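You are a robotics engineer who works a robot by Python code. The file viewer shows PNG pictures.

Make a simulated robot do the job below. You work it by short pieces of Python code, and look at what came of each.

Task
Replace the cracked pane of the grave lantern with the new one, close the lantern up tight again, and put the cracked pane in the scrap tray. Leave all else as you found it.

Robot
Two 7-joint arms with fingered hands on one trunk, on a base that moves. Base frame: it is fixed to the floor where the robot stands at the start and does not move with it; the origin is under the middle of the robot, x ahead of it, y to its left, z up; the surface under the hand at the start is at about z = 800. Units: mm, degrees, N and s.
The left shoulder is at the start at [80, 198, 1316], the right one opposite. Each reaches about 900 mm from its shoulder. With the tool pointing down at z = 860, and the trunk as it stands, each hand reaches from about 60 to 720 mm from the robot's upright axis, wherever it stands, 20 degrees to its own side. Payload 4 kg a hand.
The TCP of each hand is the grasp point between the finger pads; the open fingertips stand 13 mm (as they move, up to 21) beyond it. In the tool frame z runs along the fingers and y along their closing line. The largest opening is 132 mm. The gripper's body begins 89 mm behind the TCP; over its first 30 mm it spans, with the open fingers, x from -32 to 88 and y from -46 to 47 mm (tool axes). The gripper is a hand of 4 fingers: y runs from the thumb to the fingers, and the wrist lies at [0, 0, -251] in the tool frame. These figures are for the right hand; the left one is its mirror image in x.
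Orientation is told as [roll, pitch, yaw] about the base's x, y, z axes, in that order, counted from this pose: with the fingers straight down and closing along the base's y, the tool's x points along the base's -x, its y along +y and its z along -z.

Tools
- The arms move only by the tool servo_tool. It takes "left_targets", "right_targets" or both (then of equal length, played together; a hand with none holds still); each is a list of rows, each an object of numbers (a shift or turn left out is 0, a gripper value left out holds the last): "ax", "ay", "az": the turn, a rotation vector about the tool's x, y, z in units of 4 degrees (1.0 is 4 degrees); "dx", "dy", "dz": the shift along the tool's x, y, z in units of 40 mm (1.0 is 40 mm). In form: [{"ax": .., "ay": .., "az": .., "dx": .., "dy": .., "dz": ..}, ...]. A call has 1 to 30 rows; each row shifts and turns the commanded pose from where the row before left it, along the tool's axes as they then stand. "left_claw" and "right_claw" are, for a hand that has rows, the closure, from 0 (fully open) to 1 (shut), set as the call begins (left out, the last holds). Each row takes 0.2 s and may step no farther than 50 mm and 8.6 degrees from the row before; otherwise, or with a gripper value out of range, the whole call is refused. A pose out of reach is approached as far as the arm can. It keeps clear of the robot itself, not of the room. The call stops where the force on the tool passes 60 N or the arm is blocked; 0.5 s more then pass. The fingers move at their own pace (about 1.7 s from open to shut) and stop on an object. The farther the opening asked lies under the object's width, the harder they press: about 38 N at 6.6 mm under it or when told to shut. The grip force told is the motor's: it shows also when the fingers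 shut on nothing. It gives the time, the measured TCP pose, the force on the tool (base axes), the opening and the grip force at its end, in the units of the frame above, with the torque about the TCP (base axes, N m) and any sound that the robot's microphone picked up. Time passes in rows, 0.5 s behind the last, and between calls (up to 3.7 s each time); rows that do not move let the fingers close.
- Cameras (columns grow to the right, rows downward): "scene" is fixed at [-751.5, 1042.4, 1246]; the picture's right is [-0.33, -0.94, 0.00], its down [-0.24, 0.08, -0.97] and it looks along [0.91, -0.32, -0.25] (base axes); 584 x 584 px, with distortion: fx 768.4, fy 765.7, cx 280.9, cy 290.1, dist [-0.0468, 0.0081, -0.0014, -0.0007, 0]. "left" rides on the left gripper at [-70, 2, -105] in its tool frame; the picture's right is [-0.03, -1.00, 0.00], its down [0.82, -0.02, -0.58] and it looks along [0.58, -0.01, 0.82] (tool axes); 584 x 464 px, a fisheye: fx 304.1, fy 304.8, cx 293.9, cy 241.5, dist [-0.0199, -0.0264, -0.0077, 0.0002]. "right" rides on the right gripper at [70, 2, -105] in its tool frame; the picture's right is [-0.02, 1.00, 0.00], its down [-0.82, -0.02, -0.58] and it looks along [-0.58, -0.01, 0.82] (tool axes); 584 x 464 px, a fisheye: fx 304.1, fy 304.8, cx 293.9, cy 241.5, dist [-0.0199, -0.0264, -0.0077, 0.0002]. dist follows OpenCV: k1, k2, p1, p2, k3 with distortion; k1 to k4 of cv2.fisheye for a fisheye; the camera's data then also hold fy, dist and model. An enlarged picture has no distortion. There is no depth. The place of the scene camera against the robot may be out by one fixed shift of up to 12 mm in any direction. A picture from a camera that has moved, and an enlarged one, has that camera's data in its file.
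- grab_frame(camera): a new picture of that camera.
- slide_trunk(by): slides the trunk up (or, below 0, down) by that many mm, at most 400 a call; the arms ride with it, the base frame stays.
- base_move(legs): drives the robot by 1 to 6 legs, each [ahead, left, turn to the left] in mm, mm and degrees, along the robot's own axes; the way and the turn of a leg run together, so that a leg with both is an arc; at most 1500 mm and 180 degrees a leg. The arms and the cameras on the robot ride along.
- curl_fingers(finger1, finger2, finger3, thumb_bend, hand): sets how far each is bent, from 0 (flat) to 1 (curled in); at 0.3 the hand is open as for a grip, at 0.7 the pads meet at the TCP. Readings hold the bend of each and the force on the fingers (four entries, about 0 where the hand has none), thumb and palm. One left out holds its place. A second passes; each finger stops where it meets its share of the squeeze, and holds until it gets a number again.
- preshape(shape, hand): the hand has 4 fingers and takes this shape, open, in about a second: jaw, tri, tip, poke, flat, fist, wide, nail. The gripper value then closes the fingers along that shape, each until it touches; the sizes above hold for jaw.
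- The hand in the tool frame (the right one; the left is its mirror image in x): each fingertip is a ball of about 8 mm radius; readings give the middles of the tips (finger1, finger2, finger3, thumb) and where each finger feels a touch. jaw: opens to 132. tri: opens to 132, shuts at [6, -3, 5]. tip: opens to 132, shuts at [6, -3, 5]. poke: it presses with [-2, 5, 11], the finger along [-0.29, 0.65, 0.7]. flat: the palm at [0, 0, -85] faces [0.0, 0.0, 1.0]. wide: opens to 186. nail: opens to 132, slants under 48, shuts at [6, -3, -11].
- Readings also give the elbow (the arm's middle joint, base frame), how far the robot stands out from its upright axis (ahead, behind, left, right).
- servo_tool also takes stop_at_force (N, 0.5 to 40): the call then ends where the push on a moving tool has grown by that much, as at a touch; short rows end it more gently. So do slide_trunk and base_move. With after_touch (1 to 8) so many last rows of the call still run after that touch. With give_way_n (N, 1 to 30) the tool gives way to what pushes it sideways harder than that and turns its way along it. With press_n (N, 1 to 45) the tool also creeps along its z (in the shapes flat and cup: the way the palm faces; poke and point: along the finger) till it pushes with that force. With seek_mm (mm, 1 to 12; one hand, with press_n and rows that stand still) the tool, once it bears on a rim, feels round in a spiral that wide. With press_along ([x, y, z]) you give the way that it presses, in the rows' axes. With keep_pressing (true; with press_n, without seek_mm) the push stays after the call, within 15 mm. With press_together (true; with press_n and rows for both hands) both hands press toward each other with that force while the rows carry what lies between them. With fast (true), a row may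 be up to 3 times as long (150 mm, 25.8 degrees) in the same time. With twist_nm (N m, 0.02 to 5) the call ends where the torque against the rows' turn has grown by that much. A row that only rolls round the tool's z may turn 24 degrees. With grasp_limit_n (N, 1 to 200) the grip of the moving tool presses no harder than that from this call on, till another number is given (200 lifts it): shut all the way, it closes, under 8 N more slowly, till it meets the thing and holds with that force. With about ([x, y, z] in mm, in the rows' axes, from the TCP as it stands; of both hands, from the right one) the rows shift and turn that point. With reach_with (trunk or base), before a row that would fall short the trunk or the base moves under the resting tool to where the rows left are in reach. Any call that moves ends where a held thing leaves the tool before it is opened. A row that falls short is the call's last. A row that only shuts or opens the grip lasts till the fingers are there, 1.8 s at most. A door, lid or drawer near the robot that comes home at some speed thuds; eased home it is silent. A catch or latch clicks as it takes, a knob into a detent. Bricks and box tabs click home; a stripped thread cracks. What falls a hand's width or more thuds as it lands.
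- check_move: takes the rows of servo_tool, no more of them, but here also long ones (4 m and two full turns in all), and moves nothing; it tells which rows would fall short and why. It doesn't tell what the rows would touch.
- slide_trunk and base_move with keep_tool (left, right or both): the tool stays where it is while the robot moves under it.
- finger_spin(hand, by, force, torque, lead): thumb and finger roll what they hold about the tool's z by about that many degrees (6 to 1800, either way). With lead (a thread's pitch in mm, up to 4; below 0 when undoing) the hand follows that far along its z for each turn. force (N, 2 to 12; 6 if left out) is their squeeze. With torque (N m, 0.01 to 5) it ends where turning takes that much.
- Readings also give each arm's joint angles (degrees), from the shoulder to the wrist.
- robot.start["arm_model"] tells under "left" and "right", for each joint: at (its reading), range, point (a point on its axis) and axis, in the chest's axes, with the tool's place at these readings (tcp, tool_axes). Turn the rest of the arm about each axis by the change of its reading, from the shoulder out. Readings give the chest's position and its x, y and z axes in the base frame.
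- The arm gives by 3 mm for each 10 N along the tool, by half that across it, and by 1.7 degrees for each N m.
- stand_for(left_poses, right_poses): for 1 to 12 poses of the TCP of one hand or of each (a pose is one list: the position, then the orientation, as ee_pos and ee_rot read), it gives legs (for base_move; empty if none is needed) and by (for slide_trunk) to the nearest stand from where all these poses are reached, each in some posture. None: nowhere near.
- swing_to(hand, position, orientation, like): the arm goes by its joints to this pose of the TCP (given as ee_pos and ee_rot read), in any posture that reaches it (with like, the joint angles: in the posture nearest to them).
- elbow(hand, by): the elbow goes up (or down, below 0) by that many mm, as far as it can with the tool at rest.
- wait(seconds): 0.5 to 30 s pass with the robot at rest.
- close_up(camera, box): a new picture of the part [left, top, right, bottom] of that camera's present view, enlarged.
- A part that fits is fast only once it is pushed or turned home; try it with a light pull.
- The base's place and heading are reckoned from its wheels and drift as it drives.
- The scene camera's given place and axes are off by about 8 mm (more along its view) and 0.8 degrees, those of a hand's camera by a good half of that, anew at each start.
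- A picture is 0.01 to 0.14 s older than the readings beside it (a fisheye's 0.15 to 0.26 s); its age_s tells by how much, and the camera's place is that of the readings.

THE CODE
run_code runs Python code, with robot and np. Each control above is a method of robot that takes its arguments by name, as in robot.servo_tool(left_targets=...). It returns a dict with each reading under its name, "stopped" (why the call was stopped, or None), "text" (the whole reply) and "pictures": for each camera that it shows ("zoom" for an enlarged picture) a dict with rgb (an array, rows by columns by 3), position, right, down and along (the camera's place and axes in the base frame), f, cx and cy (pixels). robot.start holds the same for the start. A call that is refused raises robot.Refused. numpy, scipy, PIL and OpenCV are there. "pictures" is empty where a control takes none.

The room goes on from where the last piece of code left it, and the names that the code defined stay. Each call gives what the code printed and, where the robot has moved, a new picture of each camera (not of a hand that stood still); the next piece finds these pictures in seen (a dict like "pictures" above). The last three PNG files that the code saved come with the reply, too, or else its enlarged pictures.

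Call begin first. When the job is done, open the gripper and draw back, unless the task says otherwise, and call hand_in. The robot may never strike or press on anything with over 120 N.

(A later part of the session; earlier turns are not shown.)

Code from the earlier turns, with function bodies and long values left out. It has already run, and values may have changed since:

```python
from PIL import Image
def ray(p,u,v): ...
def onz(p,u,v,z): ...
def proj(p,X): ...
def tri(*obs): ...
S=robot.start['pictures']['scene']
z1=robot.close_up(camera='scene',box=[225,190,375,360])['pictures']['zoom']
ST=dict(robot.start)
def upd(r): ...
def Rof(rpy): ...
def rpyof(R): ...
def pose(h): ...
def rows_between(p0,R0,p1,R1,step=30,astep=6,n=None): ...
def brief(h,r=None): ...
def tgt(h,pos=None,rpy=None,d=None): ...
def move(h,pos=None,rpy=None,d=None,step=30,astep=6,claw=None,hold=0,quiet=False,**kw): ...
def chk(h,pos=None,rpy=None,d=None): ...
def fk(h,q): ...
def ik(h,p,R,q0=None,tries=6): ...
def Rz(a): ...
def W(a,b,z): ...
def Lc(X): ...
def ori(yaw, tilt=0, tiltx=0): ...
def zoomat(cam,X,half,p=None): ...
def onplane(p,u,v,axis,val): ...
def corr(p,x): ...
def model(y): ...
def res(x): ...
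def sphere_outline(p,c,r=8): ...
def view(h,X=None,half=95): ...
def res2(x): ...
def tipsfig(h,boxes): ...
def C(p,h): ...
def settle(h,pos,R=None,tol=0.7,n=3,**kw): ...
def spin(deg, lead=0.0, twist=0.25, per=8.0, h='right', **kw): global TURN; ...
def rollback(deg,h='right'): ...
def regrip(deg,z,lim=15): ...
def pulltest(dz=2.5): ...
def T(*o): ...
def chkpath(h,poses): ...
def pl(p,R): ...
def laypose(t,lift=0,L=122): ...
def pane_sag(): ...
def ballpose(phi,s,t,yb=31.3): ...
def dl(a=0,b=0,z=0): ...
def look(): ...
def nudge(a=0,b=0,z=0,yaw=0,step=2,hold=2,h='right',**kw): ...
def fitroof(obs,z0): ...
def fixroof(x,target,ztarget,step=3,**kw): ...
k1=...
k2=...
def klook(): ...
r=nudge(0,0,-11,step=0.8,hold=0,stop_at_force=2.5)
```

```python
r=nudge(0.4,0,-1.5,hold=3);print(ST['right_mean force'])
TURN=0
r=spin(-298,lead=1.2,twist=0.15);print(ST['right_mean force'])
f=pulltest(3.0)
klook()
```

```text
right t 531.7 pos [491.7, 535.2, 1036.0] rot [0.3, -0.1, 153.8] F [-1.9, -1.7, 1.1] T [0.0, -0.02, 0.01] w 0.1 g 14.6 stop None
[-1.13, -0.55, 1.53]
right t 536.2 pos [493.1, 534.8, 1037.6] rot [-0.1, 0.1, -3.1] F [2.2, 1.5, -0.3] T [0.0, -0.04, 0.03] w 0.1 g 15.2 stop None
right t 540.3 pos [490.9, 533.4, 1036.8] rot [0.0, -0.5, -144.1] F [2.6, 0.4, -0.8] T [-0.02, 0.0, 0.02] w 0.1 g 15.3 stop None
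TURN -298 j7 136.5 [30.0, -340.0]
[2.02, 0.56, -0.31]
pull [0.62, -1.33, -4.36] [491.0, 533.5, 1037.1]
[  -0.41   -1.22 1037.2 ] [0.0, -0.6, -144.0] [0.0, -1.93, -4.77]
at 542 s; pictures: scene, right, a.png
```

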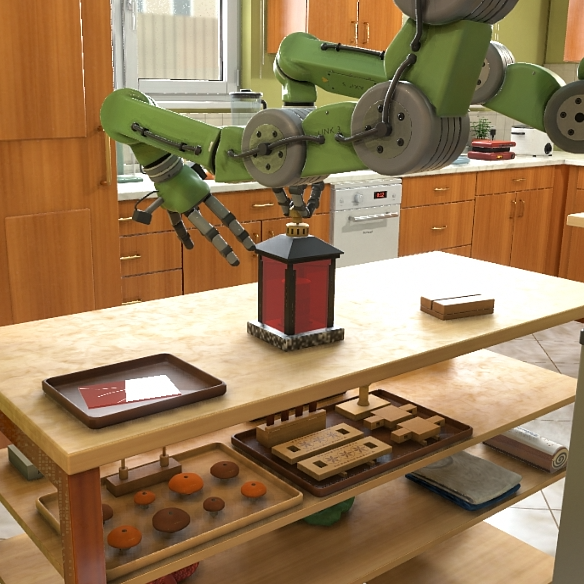

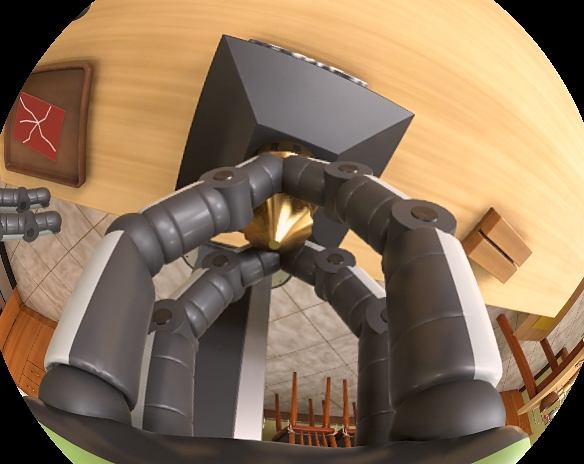

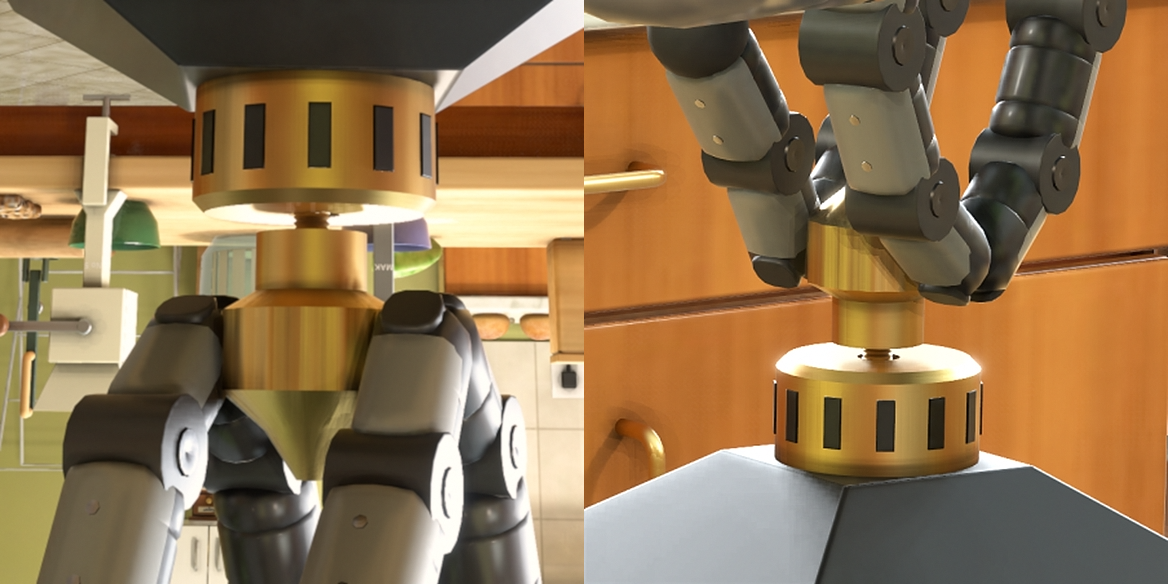

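```python
move('right',d=[0,0,-2.5],hold=1,quiet=True)
for k in range(3):
    regrip(300,1037.0+1.0*TURN/360)
    r=spin(-300,lead=1.2,twist=0.12)
    if r['stopped']:break
klook()
```

```text
right t 548.1 pos [491.3, 535.8, 1036.2] rot [0.1, -0.3, 156.0] F [-0.5, 0.3, 0.5] T [-0.01, 0.0, 0.01] w 50.9 g 0.0 stop None
right settled [   1.     -0.95 1035.8 ] [  0.3    0.3  141.97] F [-0.6, -0.3, 0.0] None
right t 552.8 pos [492.0, 534.1, 1035.4] rot [0.2, 0.2, 155.8] F [-1.8, 1.3, -0.6] T [0.01, -0.03, 0.04] w 0.1 g 15.0 stop None
[-1.15, 0.14, 0.07]
right t 557.3 pos [492.3, 535.3, 1034.8] rot [-0.3, -0.1, -1.9] F [-2.1, 1.7, 0.3] T [0.02, 0.02, 0.02] w 0.1 g 15.0 stop None
right t 561.4 pos [490.7, 534.6, 1035.6] rot [0.3, 0.2, -144.0] F [-2.4, -1.2, 0.0] T [0.02, 0.01, 0.04] w 0.1 g 15.2 stop None
TURN -598 j7 135.8 [30.0, -330.0]
right t 567.1 pos [492.5, 535.2, 1035.1] rot [0.0, 0.2, 156.4] F [0.8, 0.2, 0.7] T [0.01, 0.03, -0.03] w 50.3 g 0.2 stop None
right settled [   0.53    0.51 1034.9 ] [  0.    -0.3  142.77] F [-0.7, 0.5, 0.1] None
right t 572.5 pos [490.6, 534.0, 1034.4] rot [0.0, -0.3, 156.5] F [0.8, -1.4, -0.4] T [0.01, -0.03, -0.04] w 0.1 g 14.8 stop None
[0.42, -0.77, 0.05]
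right t 577.0 pos [492.5, 536.7, 1034.2] rot [0.1, 0.3, -1.5] F [3.3, 3.0, -0.2] T [0.02, 0.02, 0.04] w 0.1 g 15.2 stop None
right t 581.1 pos [490.5, 534.5, 1033.8] rot [0.2, -0.2, -143.5] F [3.4, 0.4, 0.7] T [0.01, -0.02, 0.04] w 0.1 g 14.5 stop None
TURN -898 j7 135.6 [30.0, -330.0]
right t 586.8 pos [492.0, 535.3, 1036.1] rot [-0.1, -0.3, 156.9] F [-0.7, 1.5, -0.2] T [-0.01, 0.01, 0.01] w 50.6 g 0.0 stop None
right settled [  -0.51   -0.37 1034.1 ] [  0.     0.2  142.97] F [-0.1, 0.7, -0.3] None
right t 591.8 pos [490.8, 534.5, 1033.2] rot [0.0, 0.2, 156.8] F [-3.2, -0.9, -0.5] T [-0.04, 0.0, 0.01] w 0.2 g 14.7 stop None
[-0.47, -0.19, 0.05]
right t 596.3 pos [493.2, 534.5, 1033.6] rot [0.2, 0.1, -1.2] F [2.8, 4.3, 0.7] T [0.05, 0.02, 0.03] w 0.2 g 15.2 stop None
right t 600.4 pos [493.1, 533.3, 1033.9] rot [0.4, 0.0, -143.1] F [3.1, 1.1, -0.9] T [0.01, -0.06, 0.02] w 0.2 g 15.1 stop None
TURN -1198 j7 134.9 [30.0, -330.0]
[   1.58   -1.92 1033.9 ] [0.4, 0.0, -143.1] [2.79, -0.12, -0.18]
at 601 s; pictures: scene, right, a.png
```

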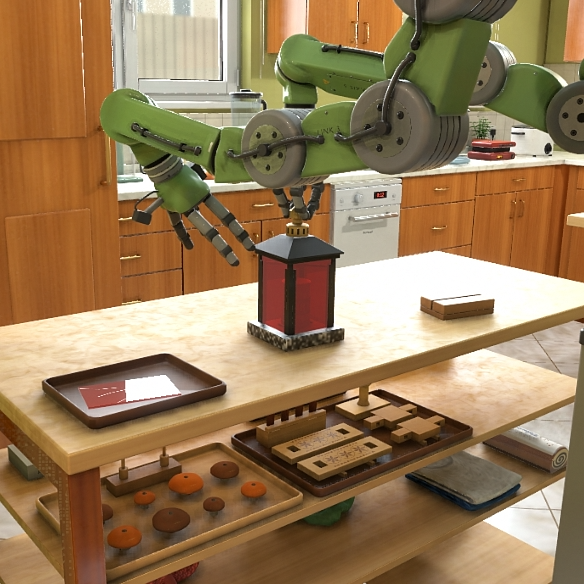

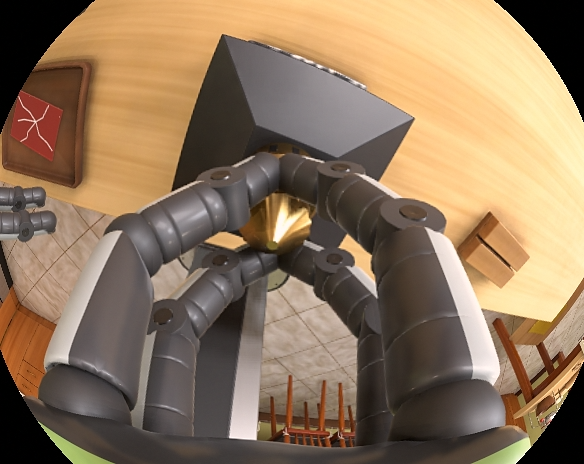

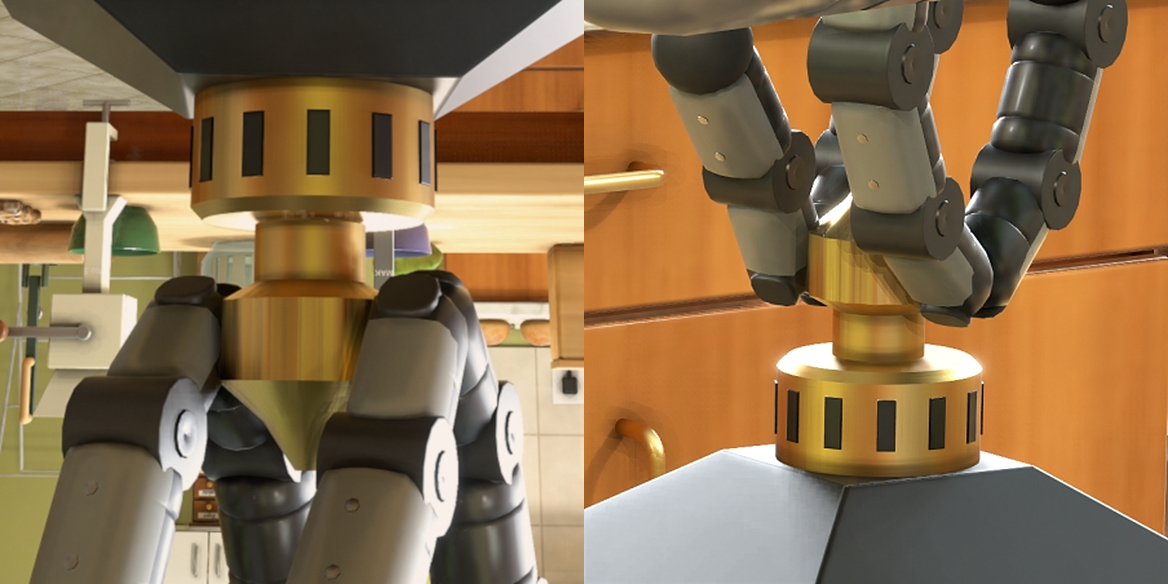

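```python
regrip(300,1034.3)
for k in range(8):
    r=spin(-36,lead=1.0,twist=0.10,per=4)
    if r['stopped'] or ST['right_wrist_torque'][2]>0.09:break
klook()
```

```text
right t 606.6 pos [491.0, 534.8, 1033.7] rot [-0.1, -0.2, 157.0] F [0.1, -0.1, 0.0] T [-0.05, 0.0, 0.0] w 50.5 g 0.1 stop None
right settled [  -0.1     0.04 1033.7 ] [ -0.1   -0.2  143.17] F [0.1, -0.1, 0.0] None
right t 611.1 pos [490.8, 533.3, 1033.7] rot [0.1, -0.2, 156.9] F [0.7, -2.0, -2.5] T [-0.01, 0.01, -0.02] w 1.0 g 14.7 stop None
[0.28, -0.41, -0.21]
right t 613.4 pos [489.5, 535.0, 1033.2] rot [0.1, -0.1, 120.8] F [-3.1, -2.3, 0.9] T [0.0, 0.03, -0.02] w 0.0 g 15.3 stop None
TURN -1234 j7 -112.0 [300.0, -70.0]
right t 615.7 pos [490.9, 534.5, 1033.1] rot [0.2, -0.1, 85.0] F [-1.9, 0.9, -2.1] T [-0.03, 0.01, 0.01] w 0.0 g 15.0 stop None
TURN -1269 j7 -80.7 [260.0, -110.0]
right t 618.0 pos [490.7, 535.1, 1033.8] rot [0.2, 0.2, 48.8] F [-2.3, 3.4, -1.7] T [0.01, 0.0, 0.04] w 0.0 g 14.9 stop None
TURN -1306 j7 -48.5 [230.0, -140.0]
right t 620.3 pos [491.3, 535.8, 1034.3] rot [0.0, 0.2, 13.1] F [1.9, 2.7, -2.8] T [0.03, 0.01, 0.04] w 0.0 g 14.5 stop None
TURN -1341 j7 -16.2 [190.0, -180.0]
right t 622.6 pos [491.8, 535.5, 1034.3] rot [-0.2, 0.0, -23.0] F [3.2, 2.9, -2.3] T [0.02, -0.03, 0.02] w 0.0 g 15.2 stop None
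TURN -1377 j7 16.6 [150.0, -210.0]
right t 624.9 pos [492.3, 534.8, 1033.2] rot [0.3, -0.1, -59.0] F [3.2, 2.7, -2.0] T [0.01, -0.03, 0.04] w 0.0 g 14.8 stop None
TURN -1413 j7 50.7 [120.0, -250.0]
right t 627.2 pos [492.0, 534.4, 1033.9] rot [0.1, -0.2, -95.1] F [2.5, 0.2, 0.1] T [-0.03, -0.02, 0.09] w 0.0 g 15.2 stop None
TURN -1450 j7 87.1 [80.0, -290.0]
right t 629.6 pos [491.5, 533.9, 1034.0] rot [0.0, -0.3, -131.1] F [-0.7, -2.0, -0.3] T [0.0, -0.01, 0.05] w 0.0 g 14.5 stop None
TURN -1486 j7 123.1 [40.0, -320.0]
[   0.17   -0.95 1034.  ] [0.0, -0.2, -131.1] [-0.22, -2.42, -0.16]
at 630 s; pictures: scene, right, a.png
```

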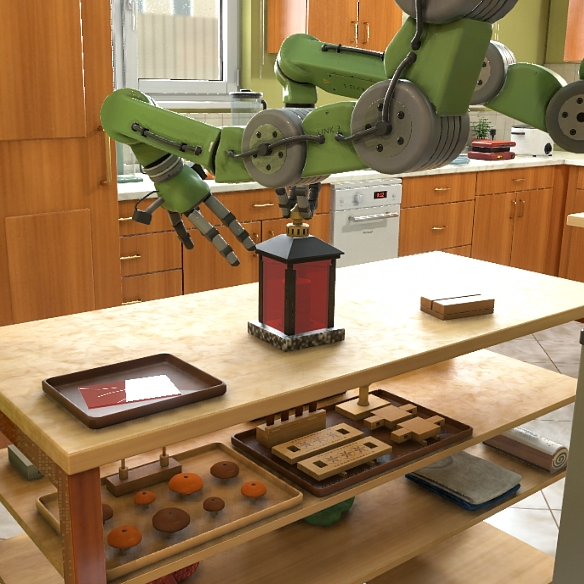

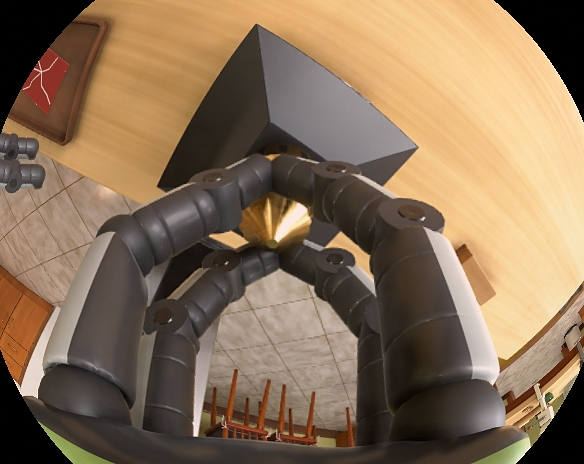

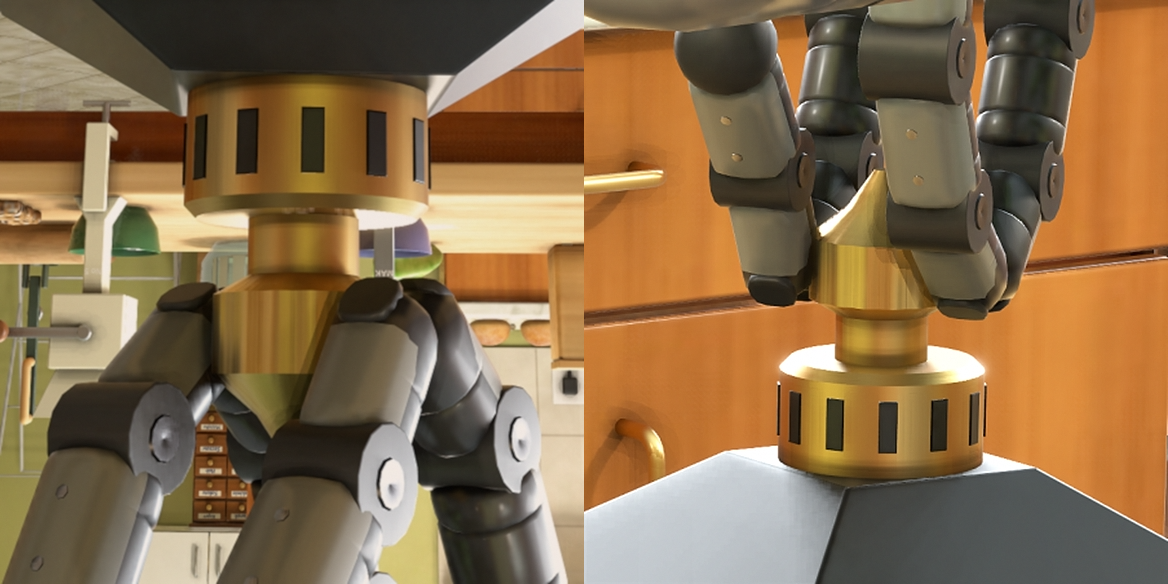

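```python
ims=[];sc=[]
for i in range(4):
    ims.append(robot.close_up(camera='right',box=[225,170,325,270])['pictures']['zoom']['rgb'][100:480,50:550])
    if i in(0,3): sc.append(robot.close_up(camera='scene',box=[225,190,375,360])['pictures']['zoom']['rgb'])
    if i<3:
        r=upd(robot.servo_tool(right_targets=[dict(az=0.5)]*3+[{}]*2,twist_nm=0.15));brief('right',r)
Image.fromarray(np.vstack([np.hstack(ims[:2]),np.hstack(ims[2:])])).save('a.png')
Image.fromarray(np.hstack([z1['rgb'],sc[1]])).save('b.png')
```

```text
right t 631.1 pos [491.4, 533.9, 1034.1] rot [-0.2, 0.0, -136.8] F [0.0, -2.8, -1.7] T [-0.02, -0.02, 0.08] w 0.0 g 15.1 stop None
right t 632.2 pos [491.3, 533.8, 1034.1] rot [-0.1, -0.4, -142.8] F [-1.1, -2.7, -1.7] T [-0.01, -0.05, 0.07] w 0.0 g 14.5 stop None
right t 633.3 pos [491.2, 533.8, 1034.1] rot [0.1, 0.0, -148.9] F [-0.5, -3.9, 0.6] T [-0.02, -0.02, 0.13] w 0.0 g 15.0 stop None
at 633 s; pictures: scene, right, a.png, b.png
```

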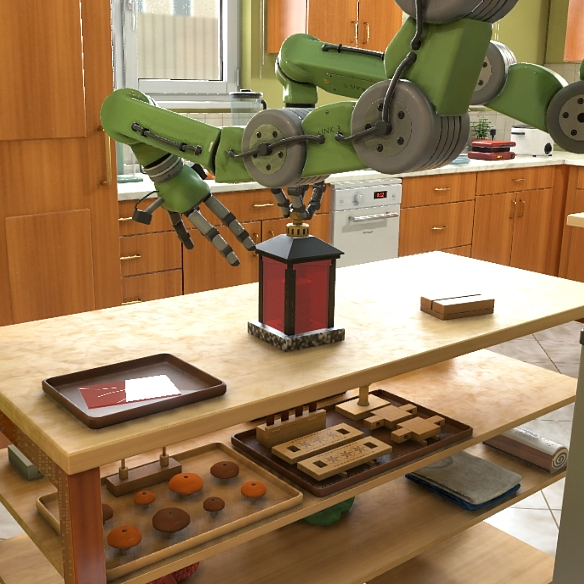

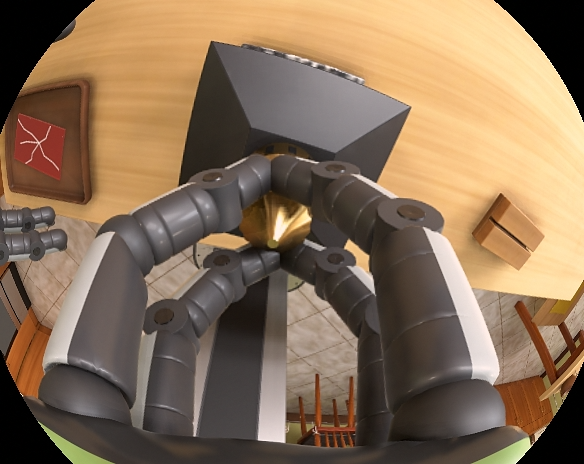

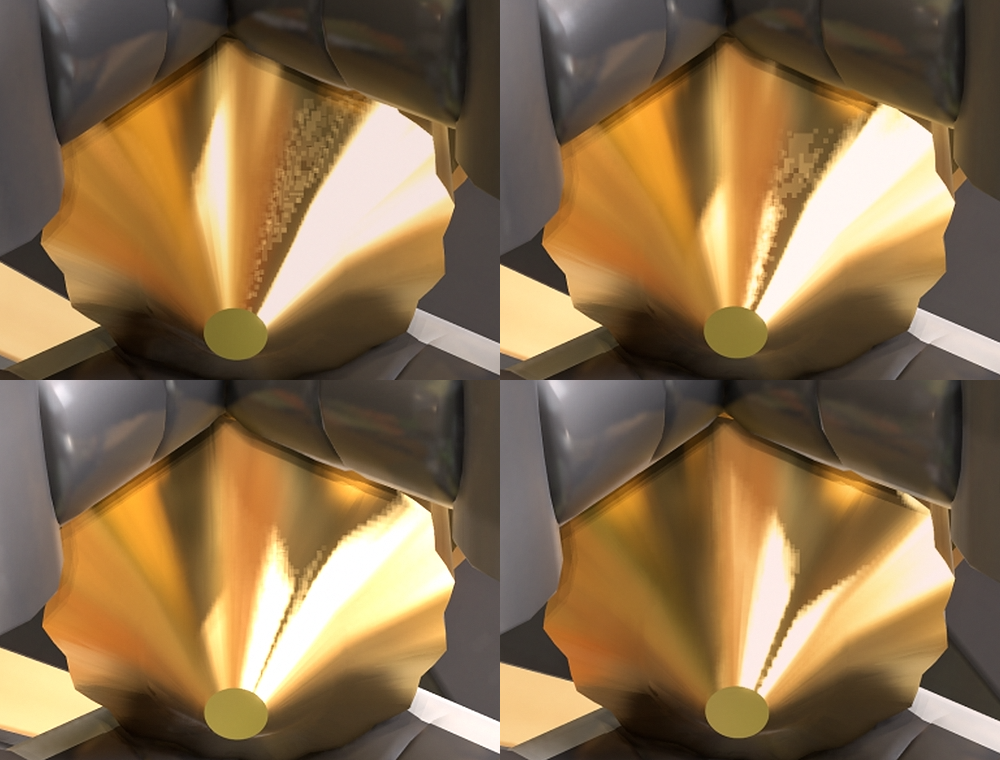

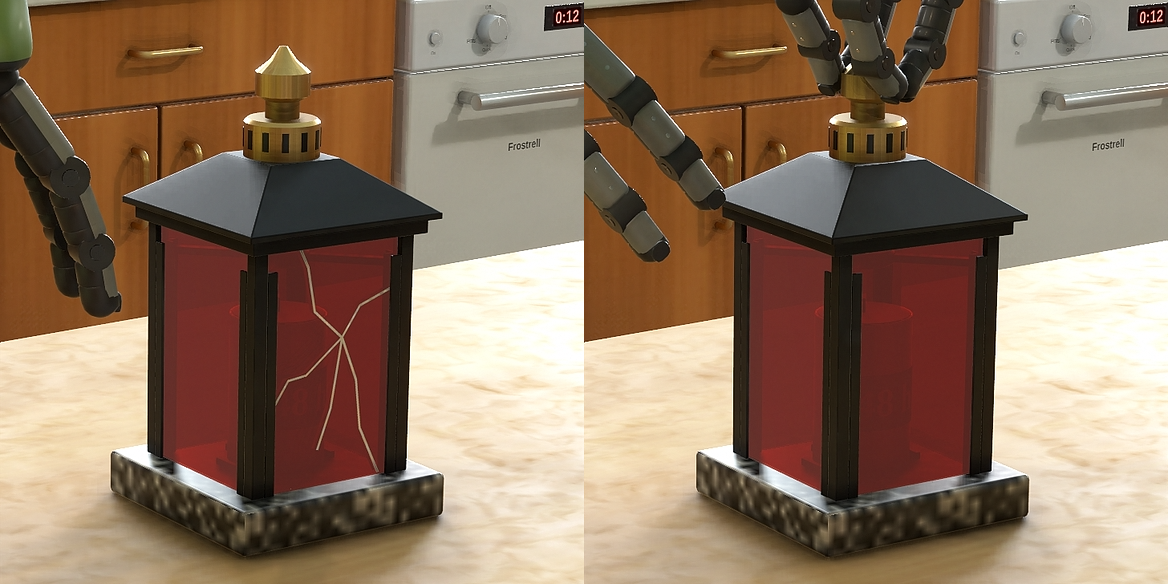

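```python
def mt(n=4):
    t=[]
    for i in range(n): upd(robot.wait(seconds=0.5));t.append(ST['right_wrist_torque'][2])
    return np.mean(t)
print('held torque',mt())
TURN-=18
move('right',claw=0.62,hold=6,quiet=True);rollback(200)
settle('right',W(-0.5,-0.5,1034.3),Rof([0,0,ST['right_ee_rot'][2]]),tol=1.0,n=2)
move('right',claw=1.0,hold=10,grasp_limit_n=15);print(ST['right_mean force'],mt())
ims=[]
for i in range(6):
    ims.append(robot.close_up(camera='right',box=[225,170,325,270])['pictures']['zoom']['rgb'][130:480,50:550])
    r=upd(robot.servo_tool(right_targets=[dict(az=0.5)]*3+[{}]*1,twist_nm=0.2));t=mt(3);print(ST['right_ee_rot'],round(t,3),r['stopped'],[l for l in r['text'].split('\n') if 'sound' in l])
    if r['stopped'] or t>0.18:break
ims.append(robot.close_up(camera='right',box=[225,170,325,270])['pictures']['zoom']['rgb'][130:480,50:550])
while len(ims)%3: ims.append(ims[0]*0)
Image.fromarray(np.vstack([np.hstack(ims[i:i+3]) for i in range(0,len(ims),3)])).save('a.png')
sc=robot.close_up(camera='scene',box=[225,190,375,360])['pictures']['zoom']['rgb']
Image.fromarray(np.hstack([z1['rgb'],sc])).save('b.png')
```

```text
held torque 0.125
right t 640.8 pos [491.5, 534.2, 1034.3] rot [0.0, 0.1, 50.7] F [0.0, -0.1, -0.1] T [0.01, -0.04, -0.03] w 50.8 g 0.1 stop None
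right settled [   0.24   -0.66 1034.3 ] [-0.    0.1  36.87] F [0.0, -0.1, -0.1] None
right t 645.4 pos [491.3, 536.2, 1034.1] rot [0.1, 0.1, 50.7] F [-0.5, 1.0, 0.4] T [0.01, 0.01, -0.04] w 0.0 g 14.7 stop None
[-0.18, 0.52, 0.11] -0.027500000000000004
[0.1, 0.1, 44.9] 0.07 None []
[0.1, 0.3, 39.4] 0.133 None []
[0.2, 0.2, 33.4] 0.13 None []
[0.0, 0.0, 27.1] 0.15 None []
[0.0, 0.1, 21.4] 0.187 None []
at 660 s; pictures: scene, right, a.png, b.png
```

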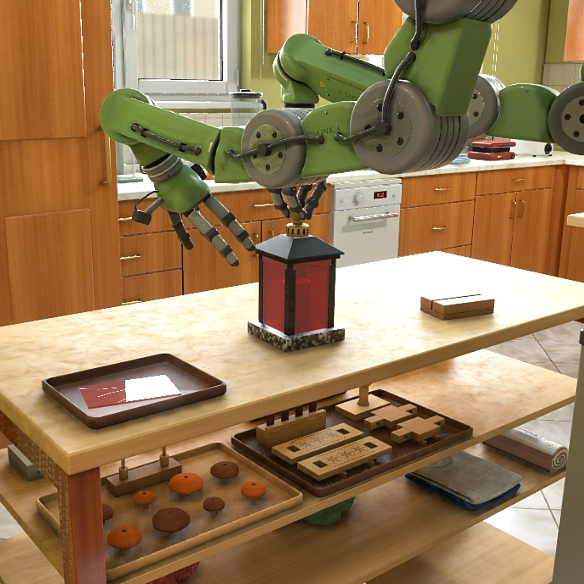

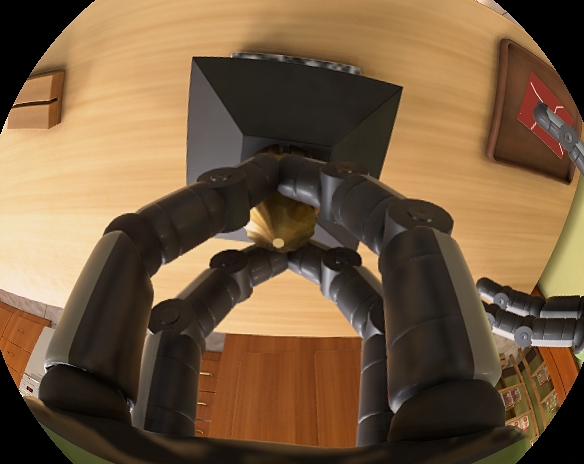

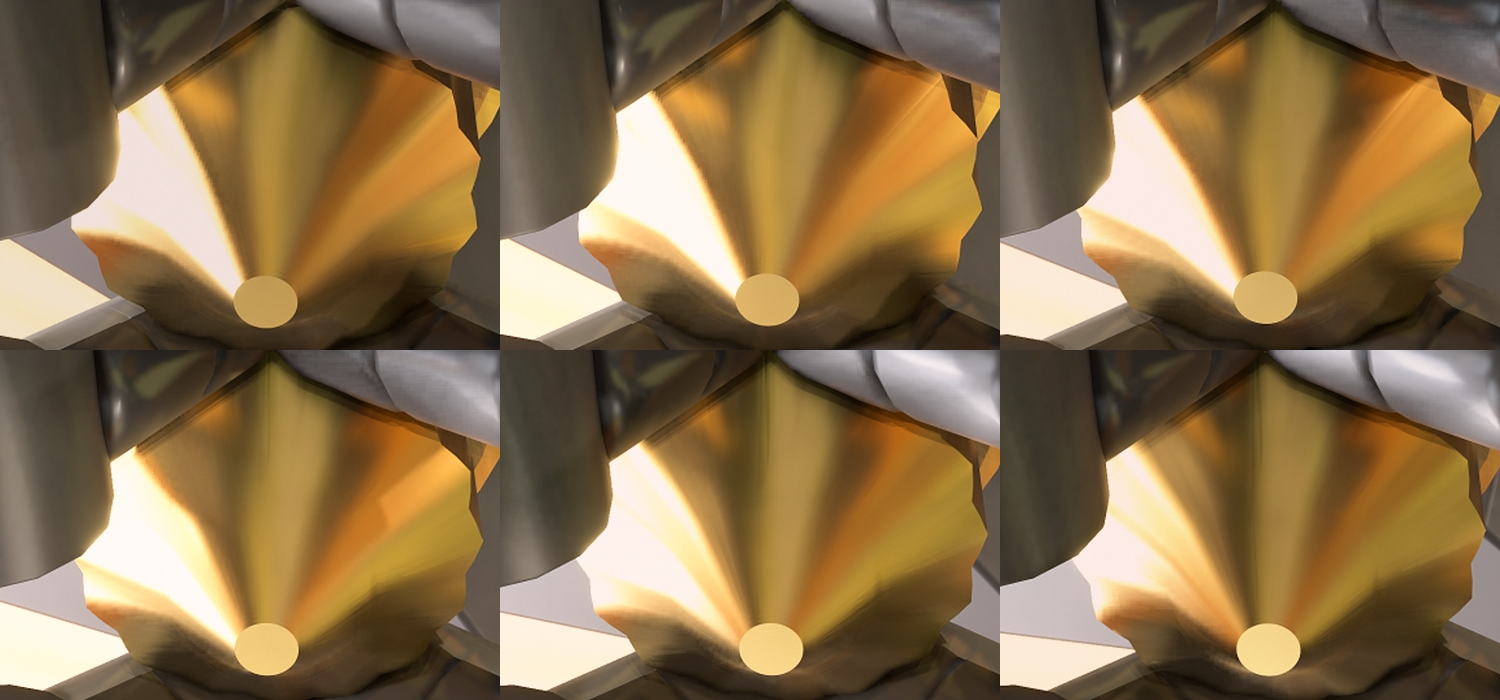

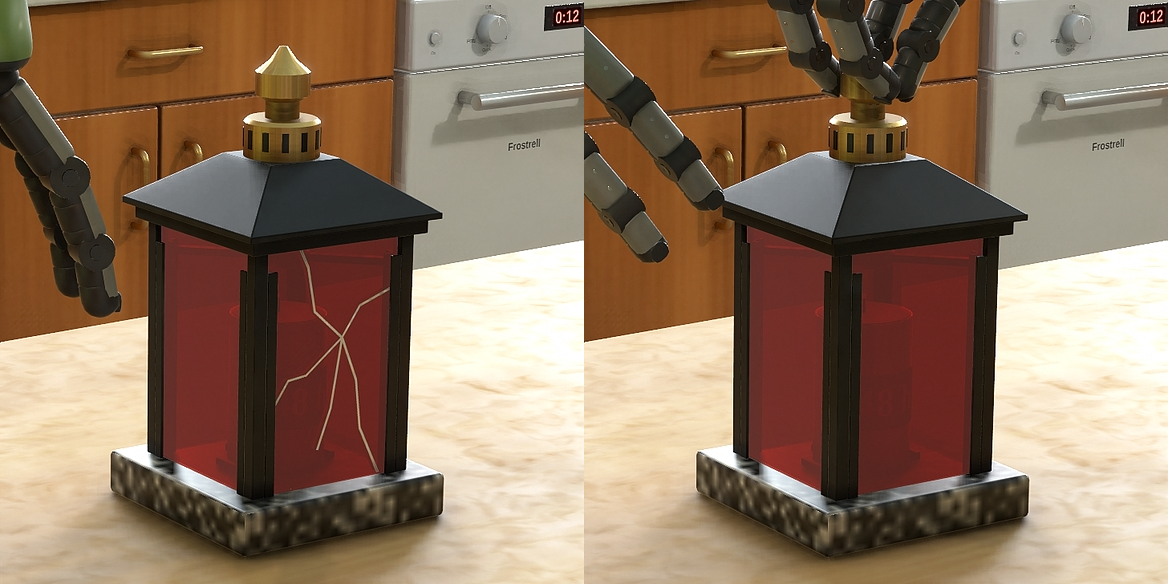

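```python
r=move('right',claw=0.6,hold=7)
r=nudge(0,0,75,step=12,hold=1,stop_at_force=4)
upd(robot.wait(seconds=0.5))
a=zoomat('left',W(0,0,1015),55);b=zoomat('left',W(0,0,920),150)
Image.fromarray(np.hstack([a['rgb'],b['rgb']])).save('a.png')
move('right',W(-20,-300,1140),ori(20),step=30,claw=0.0)
move('left',W(-20,260,1080),ori(-250,10),step=25)
move('left',W(-40,300,1140),ori(-200),step=25)
upd(robot.wait(seconds=2))
sc=robot.close_up(camera='scene',box=[225,190,375,360])['pictures']['zoom']['rgb']
Image.fromarray(np.hstack([z1['rgb'],sc])).save('b.png')
now=robot.grab_frame(camera='scene')['pictures']['scene']['rgb']
Image.fromarray(np.hstack([S['rgb'],now])).save('c.png')
```

```text
right t 662.3 pos [490.0, 534.0, 1035.2] rot [-0.1, 0.2, 21.0] F [-0.4, 0.4, -0.1] T [0.01, -0.01, 0.0] w 53.2 g 0.1 stop None
right t 665.8 pos [490.7, 532.6, 1109.4] rot [-0.1, 0.1, 21.0] F [-0.4, -0.1, -0.5] T [0.02, 0.02, 0.0] w 53.2 g 0.0 stop None
right t 669.7 pos [542.7, 238.5, 1139.9] rot [0.3, -0.2, 33.9] F [0.0, 0.2, 0.0] T [0.0, -0.02, 0.0] w 131.4 g 0.0 stop None
left t 671.4 pos [408.7, 780.9, 1079.4] rot [0.1, 10.3, 123.6] F [-0.1, 0.4, 0.4] T [-0.01, -0.01, -0.02] w 131.4 g 0.0 stop None
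left t 673.5 pos [382.1, 817.1, 1141.2] rot [-0.1, -0.3, 174.3] F [0.0, 1.2, 0.9] T [-0.01, 0.04, 0.04] w 131.4 g 0.1 stop None
at 676 s; pictures: scene, right, left, a.png, b.png, c.png
```

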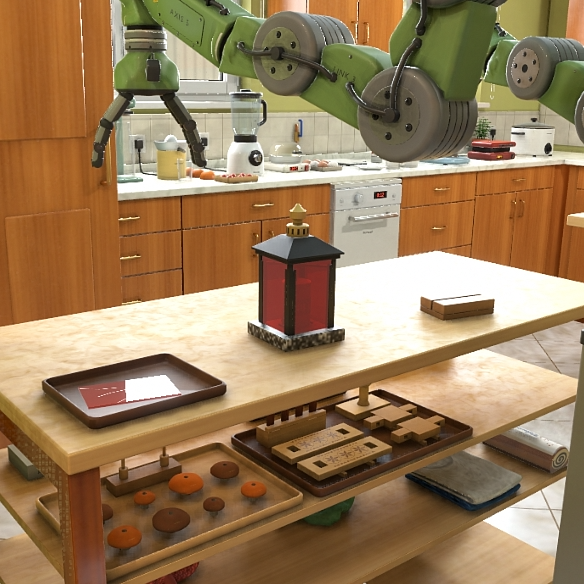

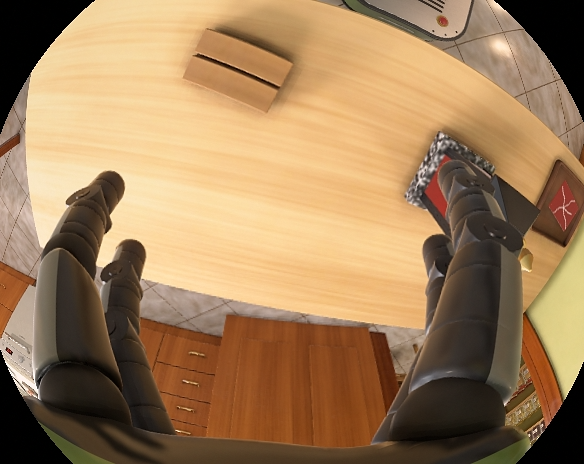

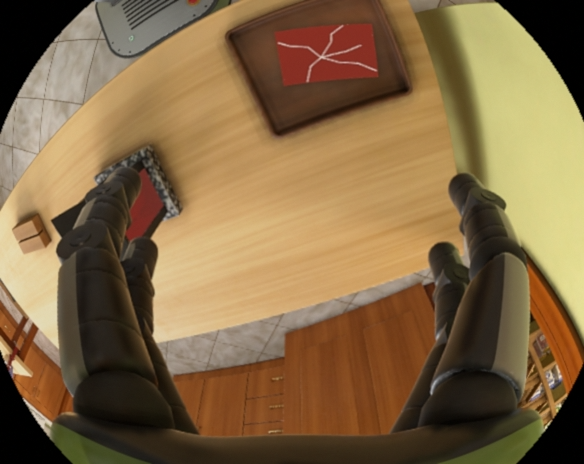

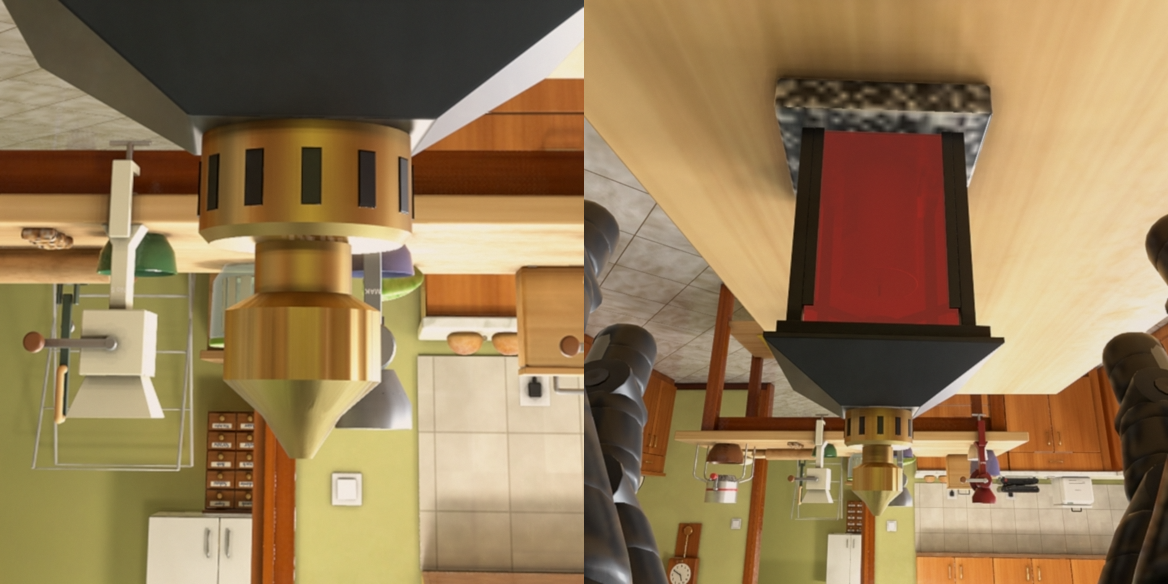

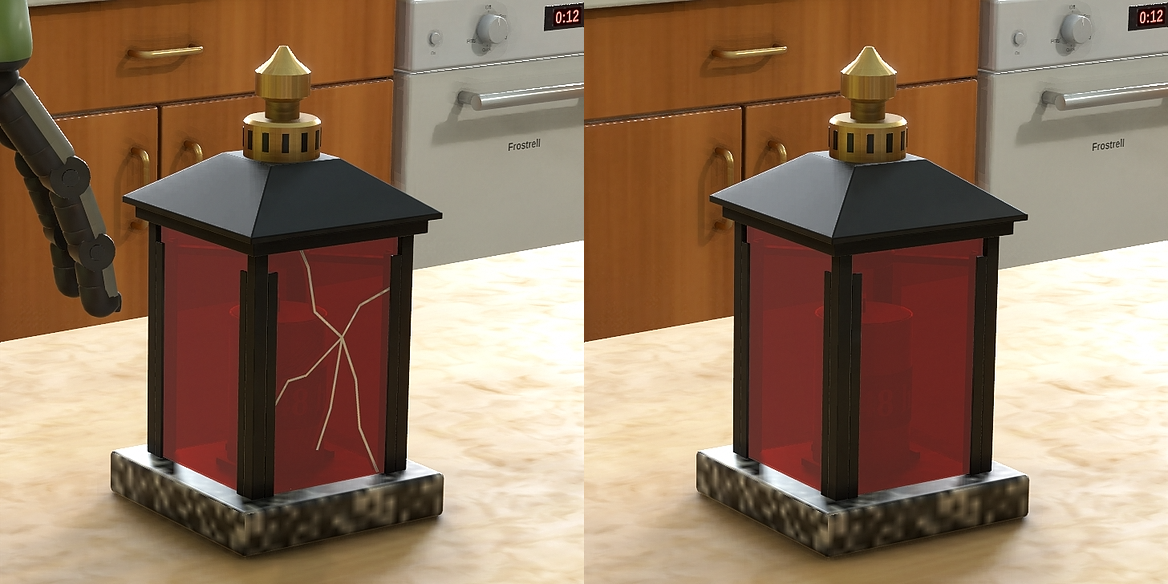

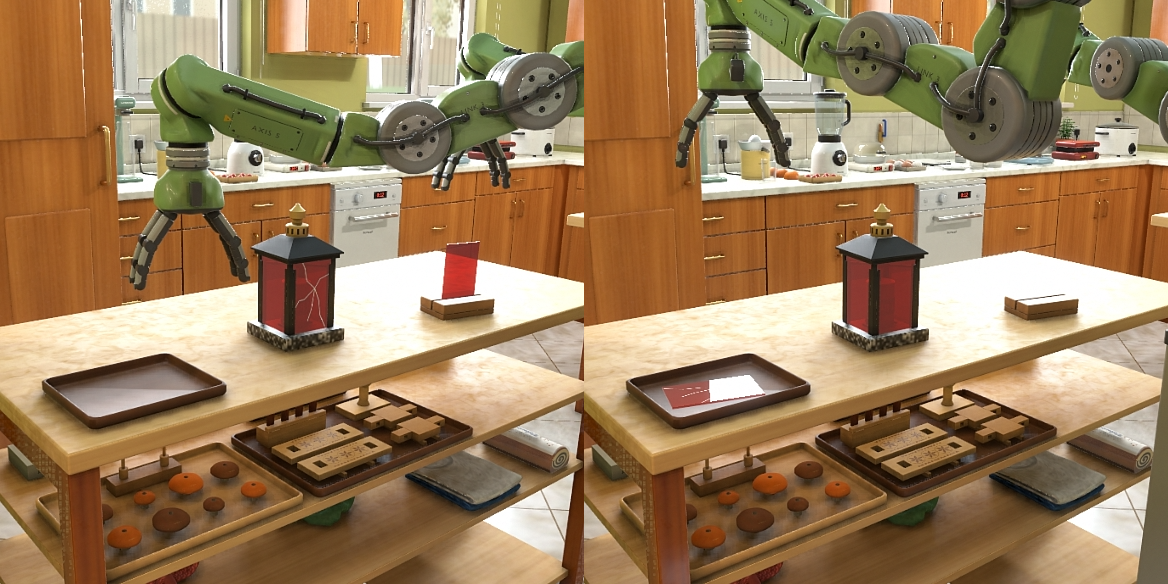

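Request:
hand_in()

```text
Handed in.
```

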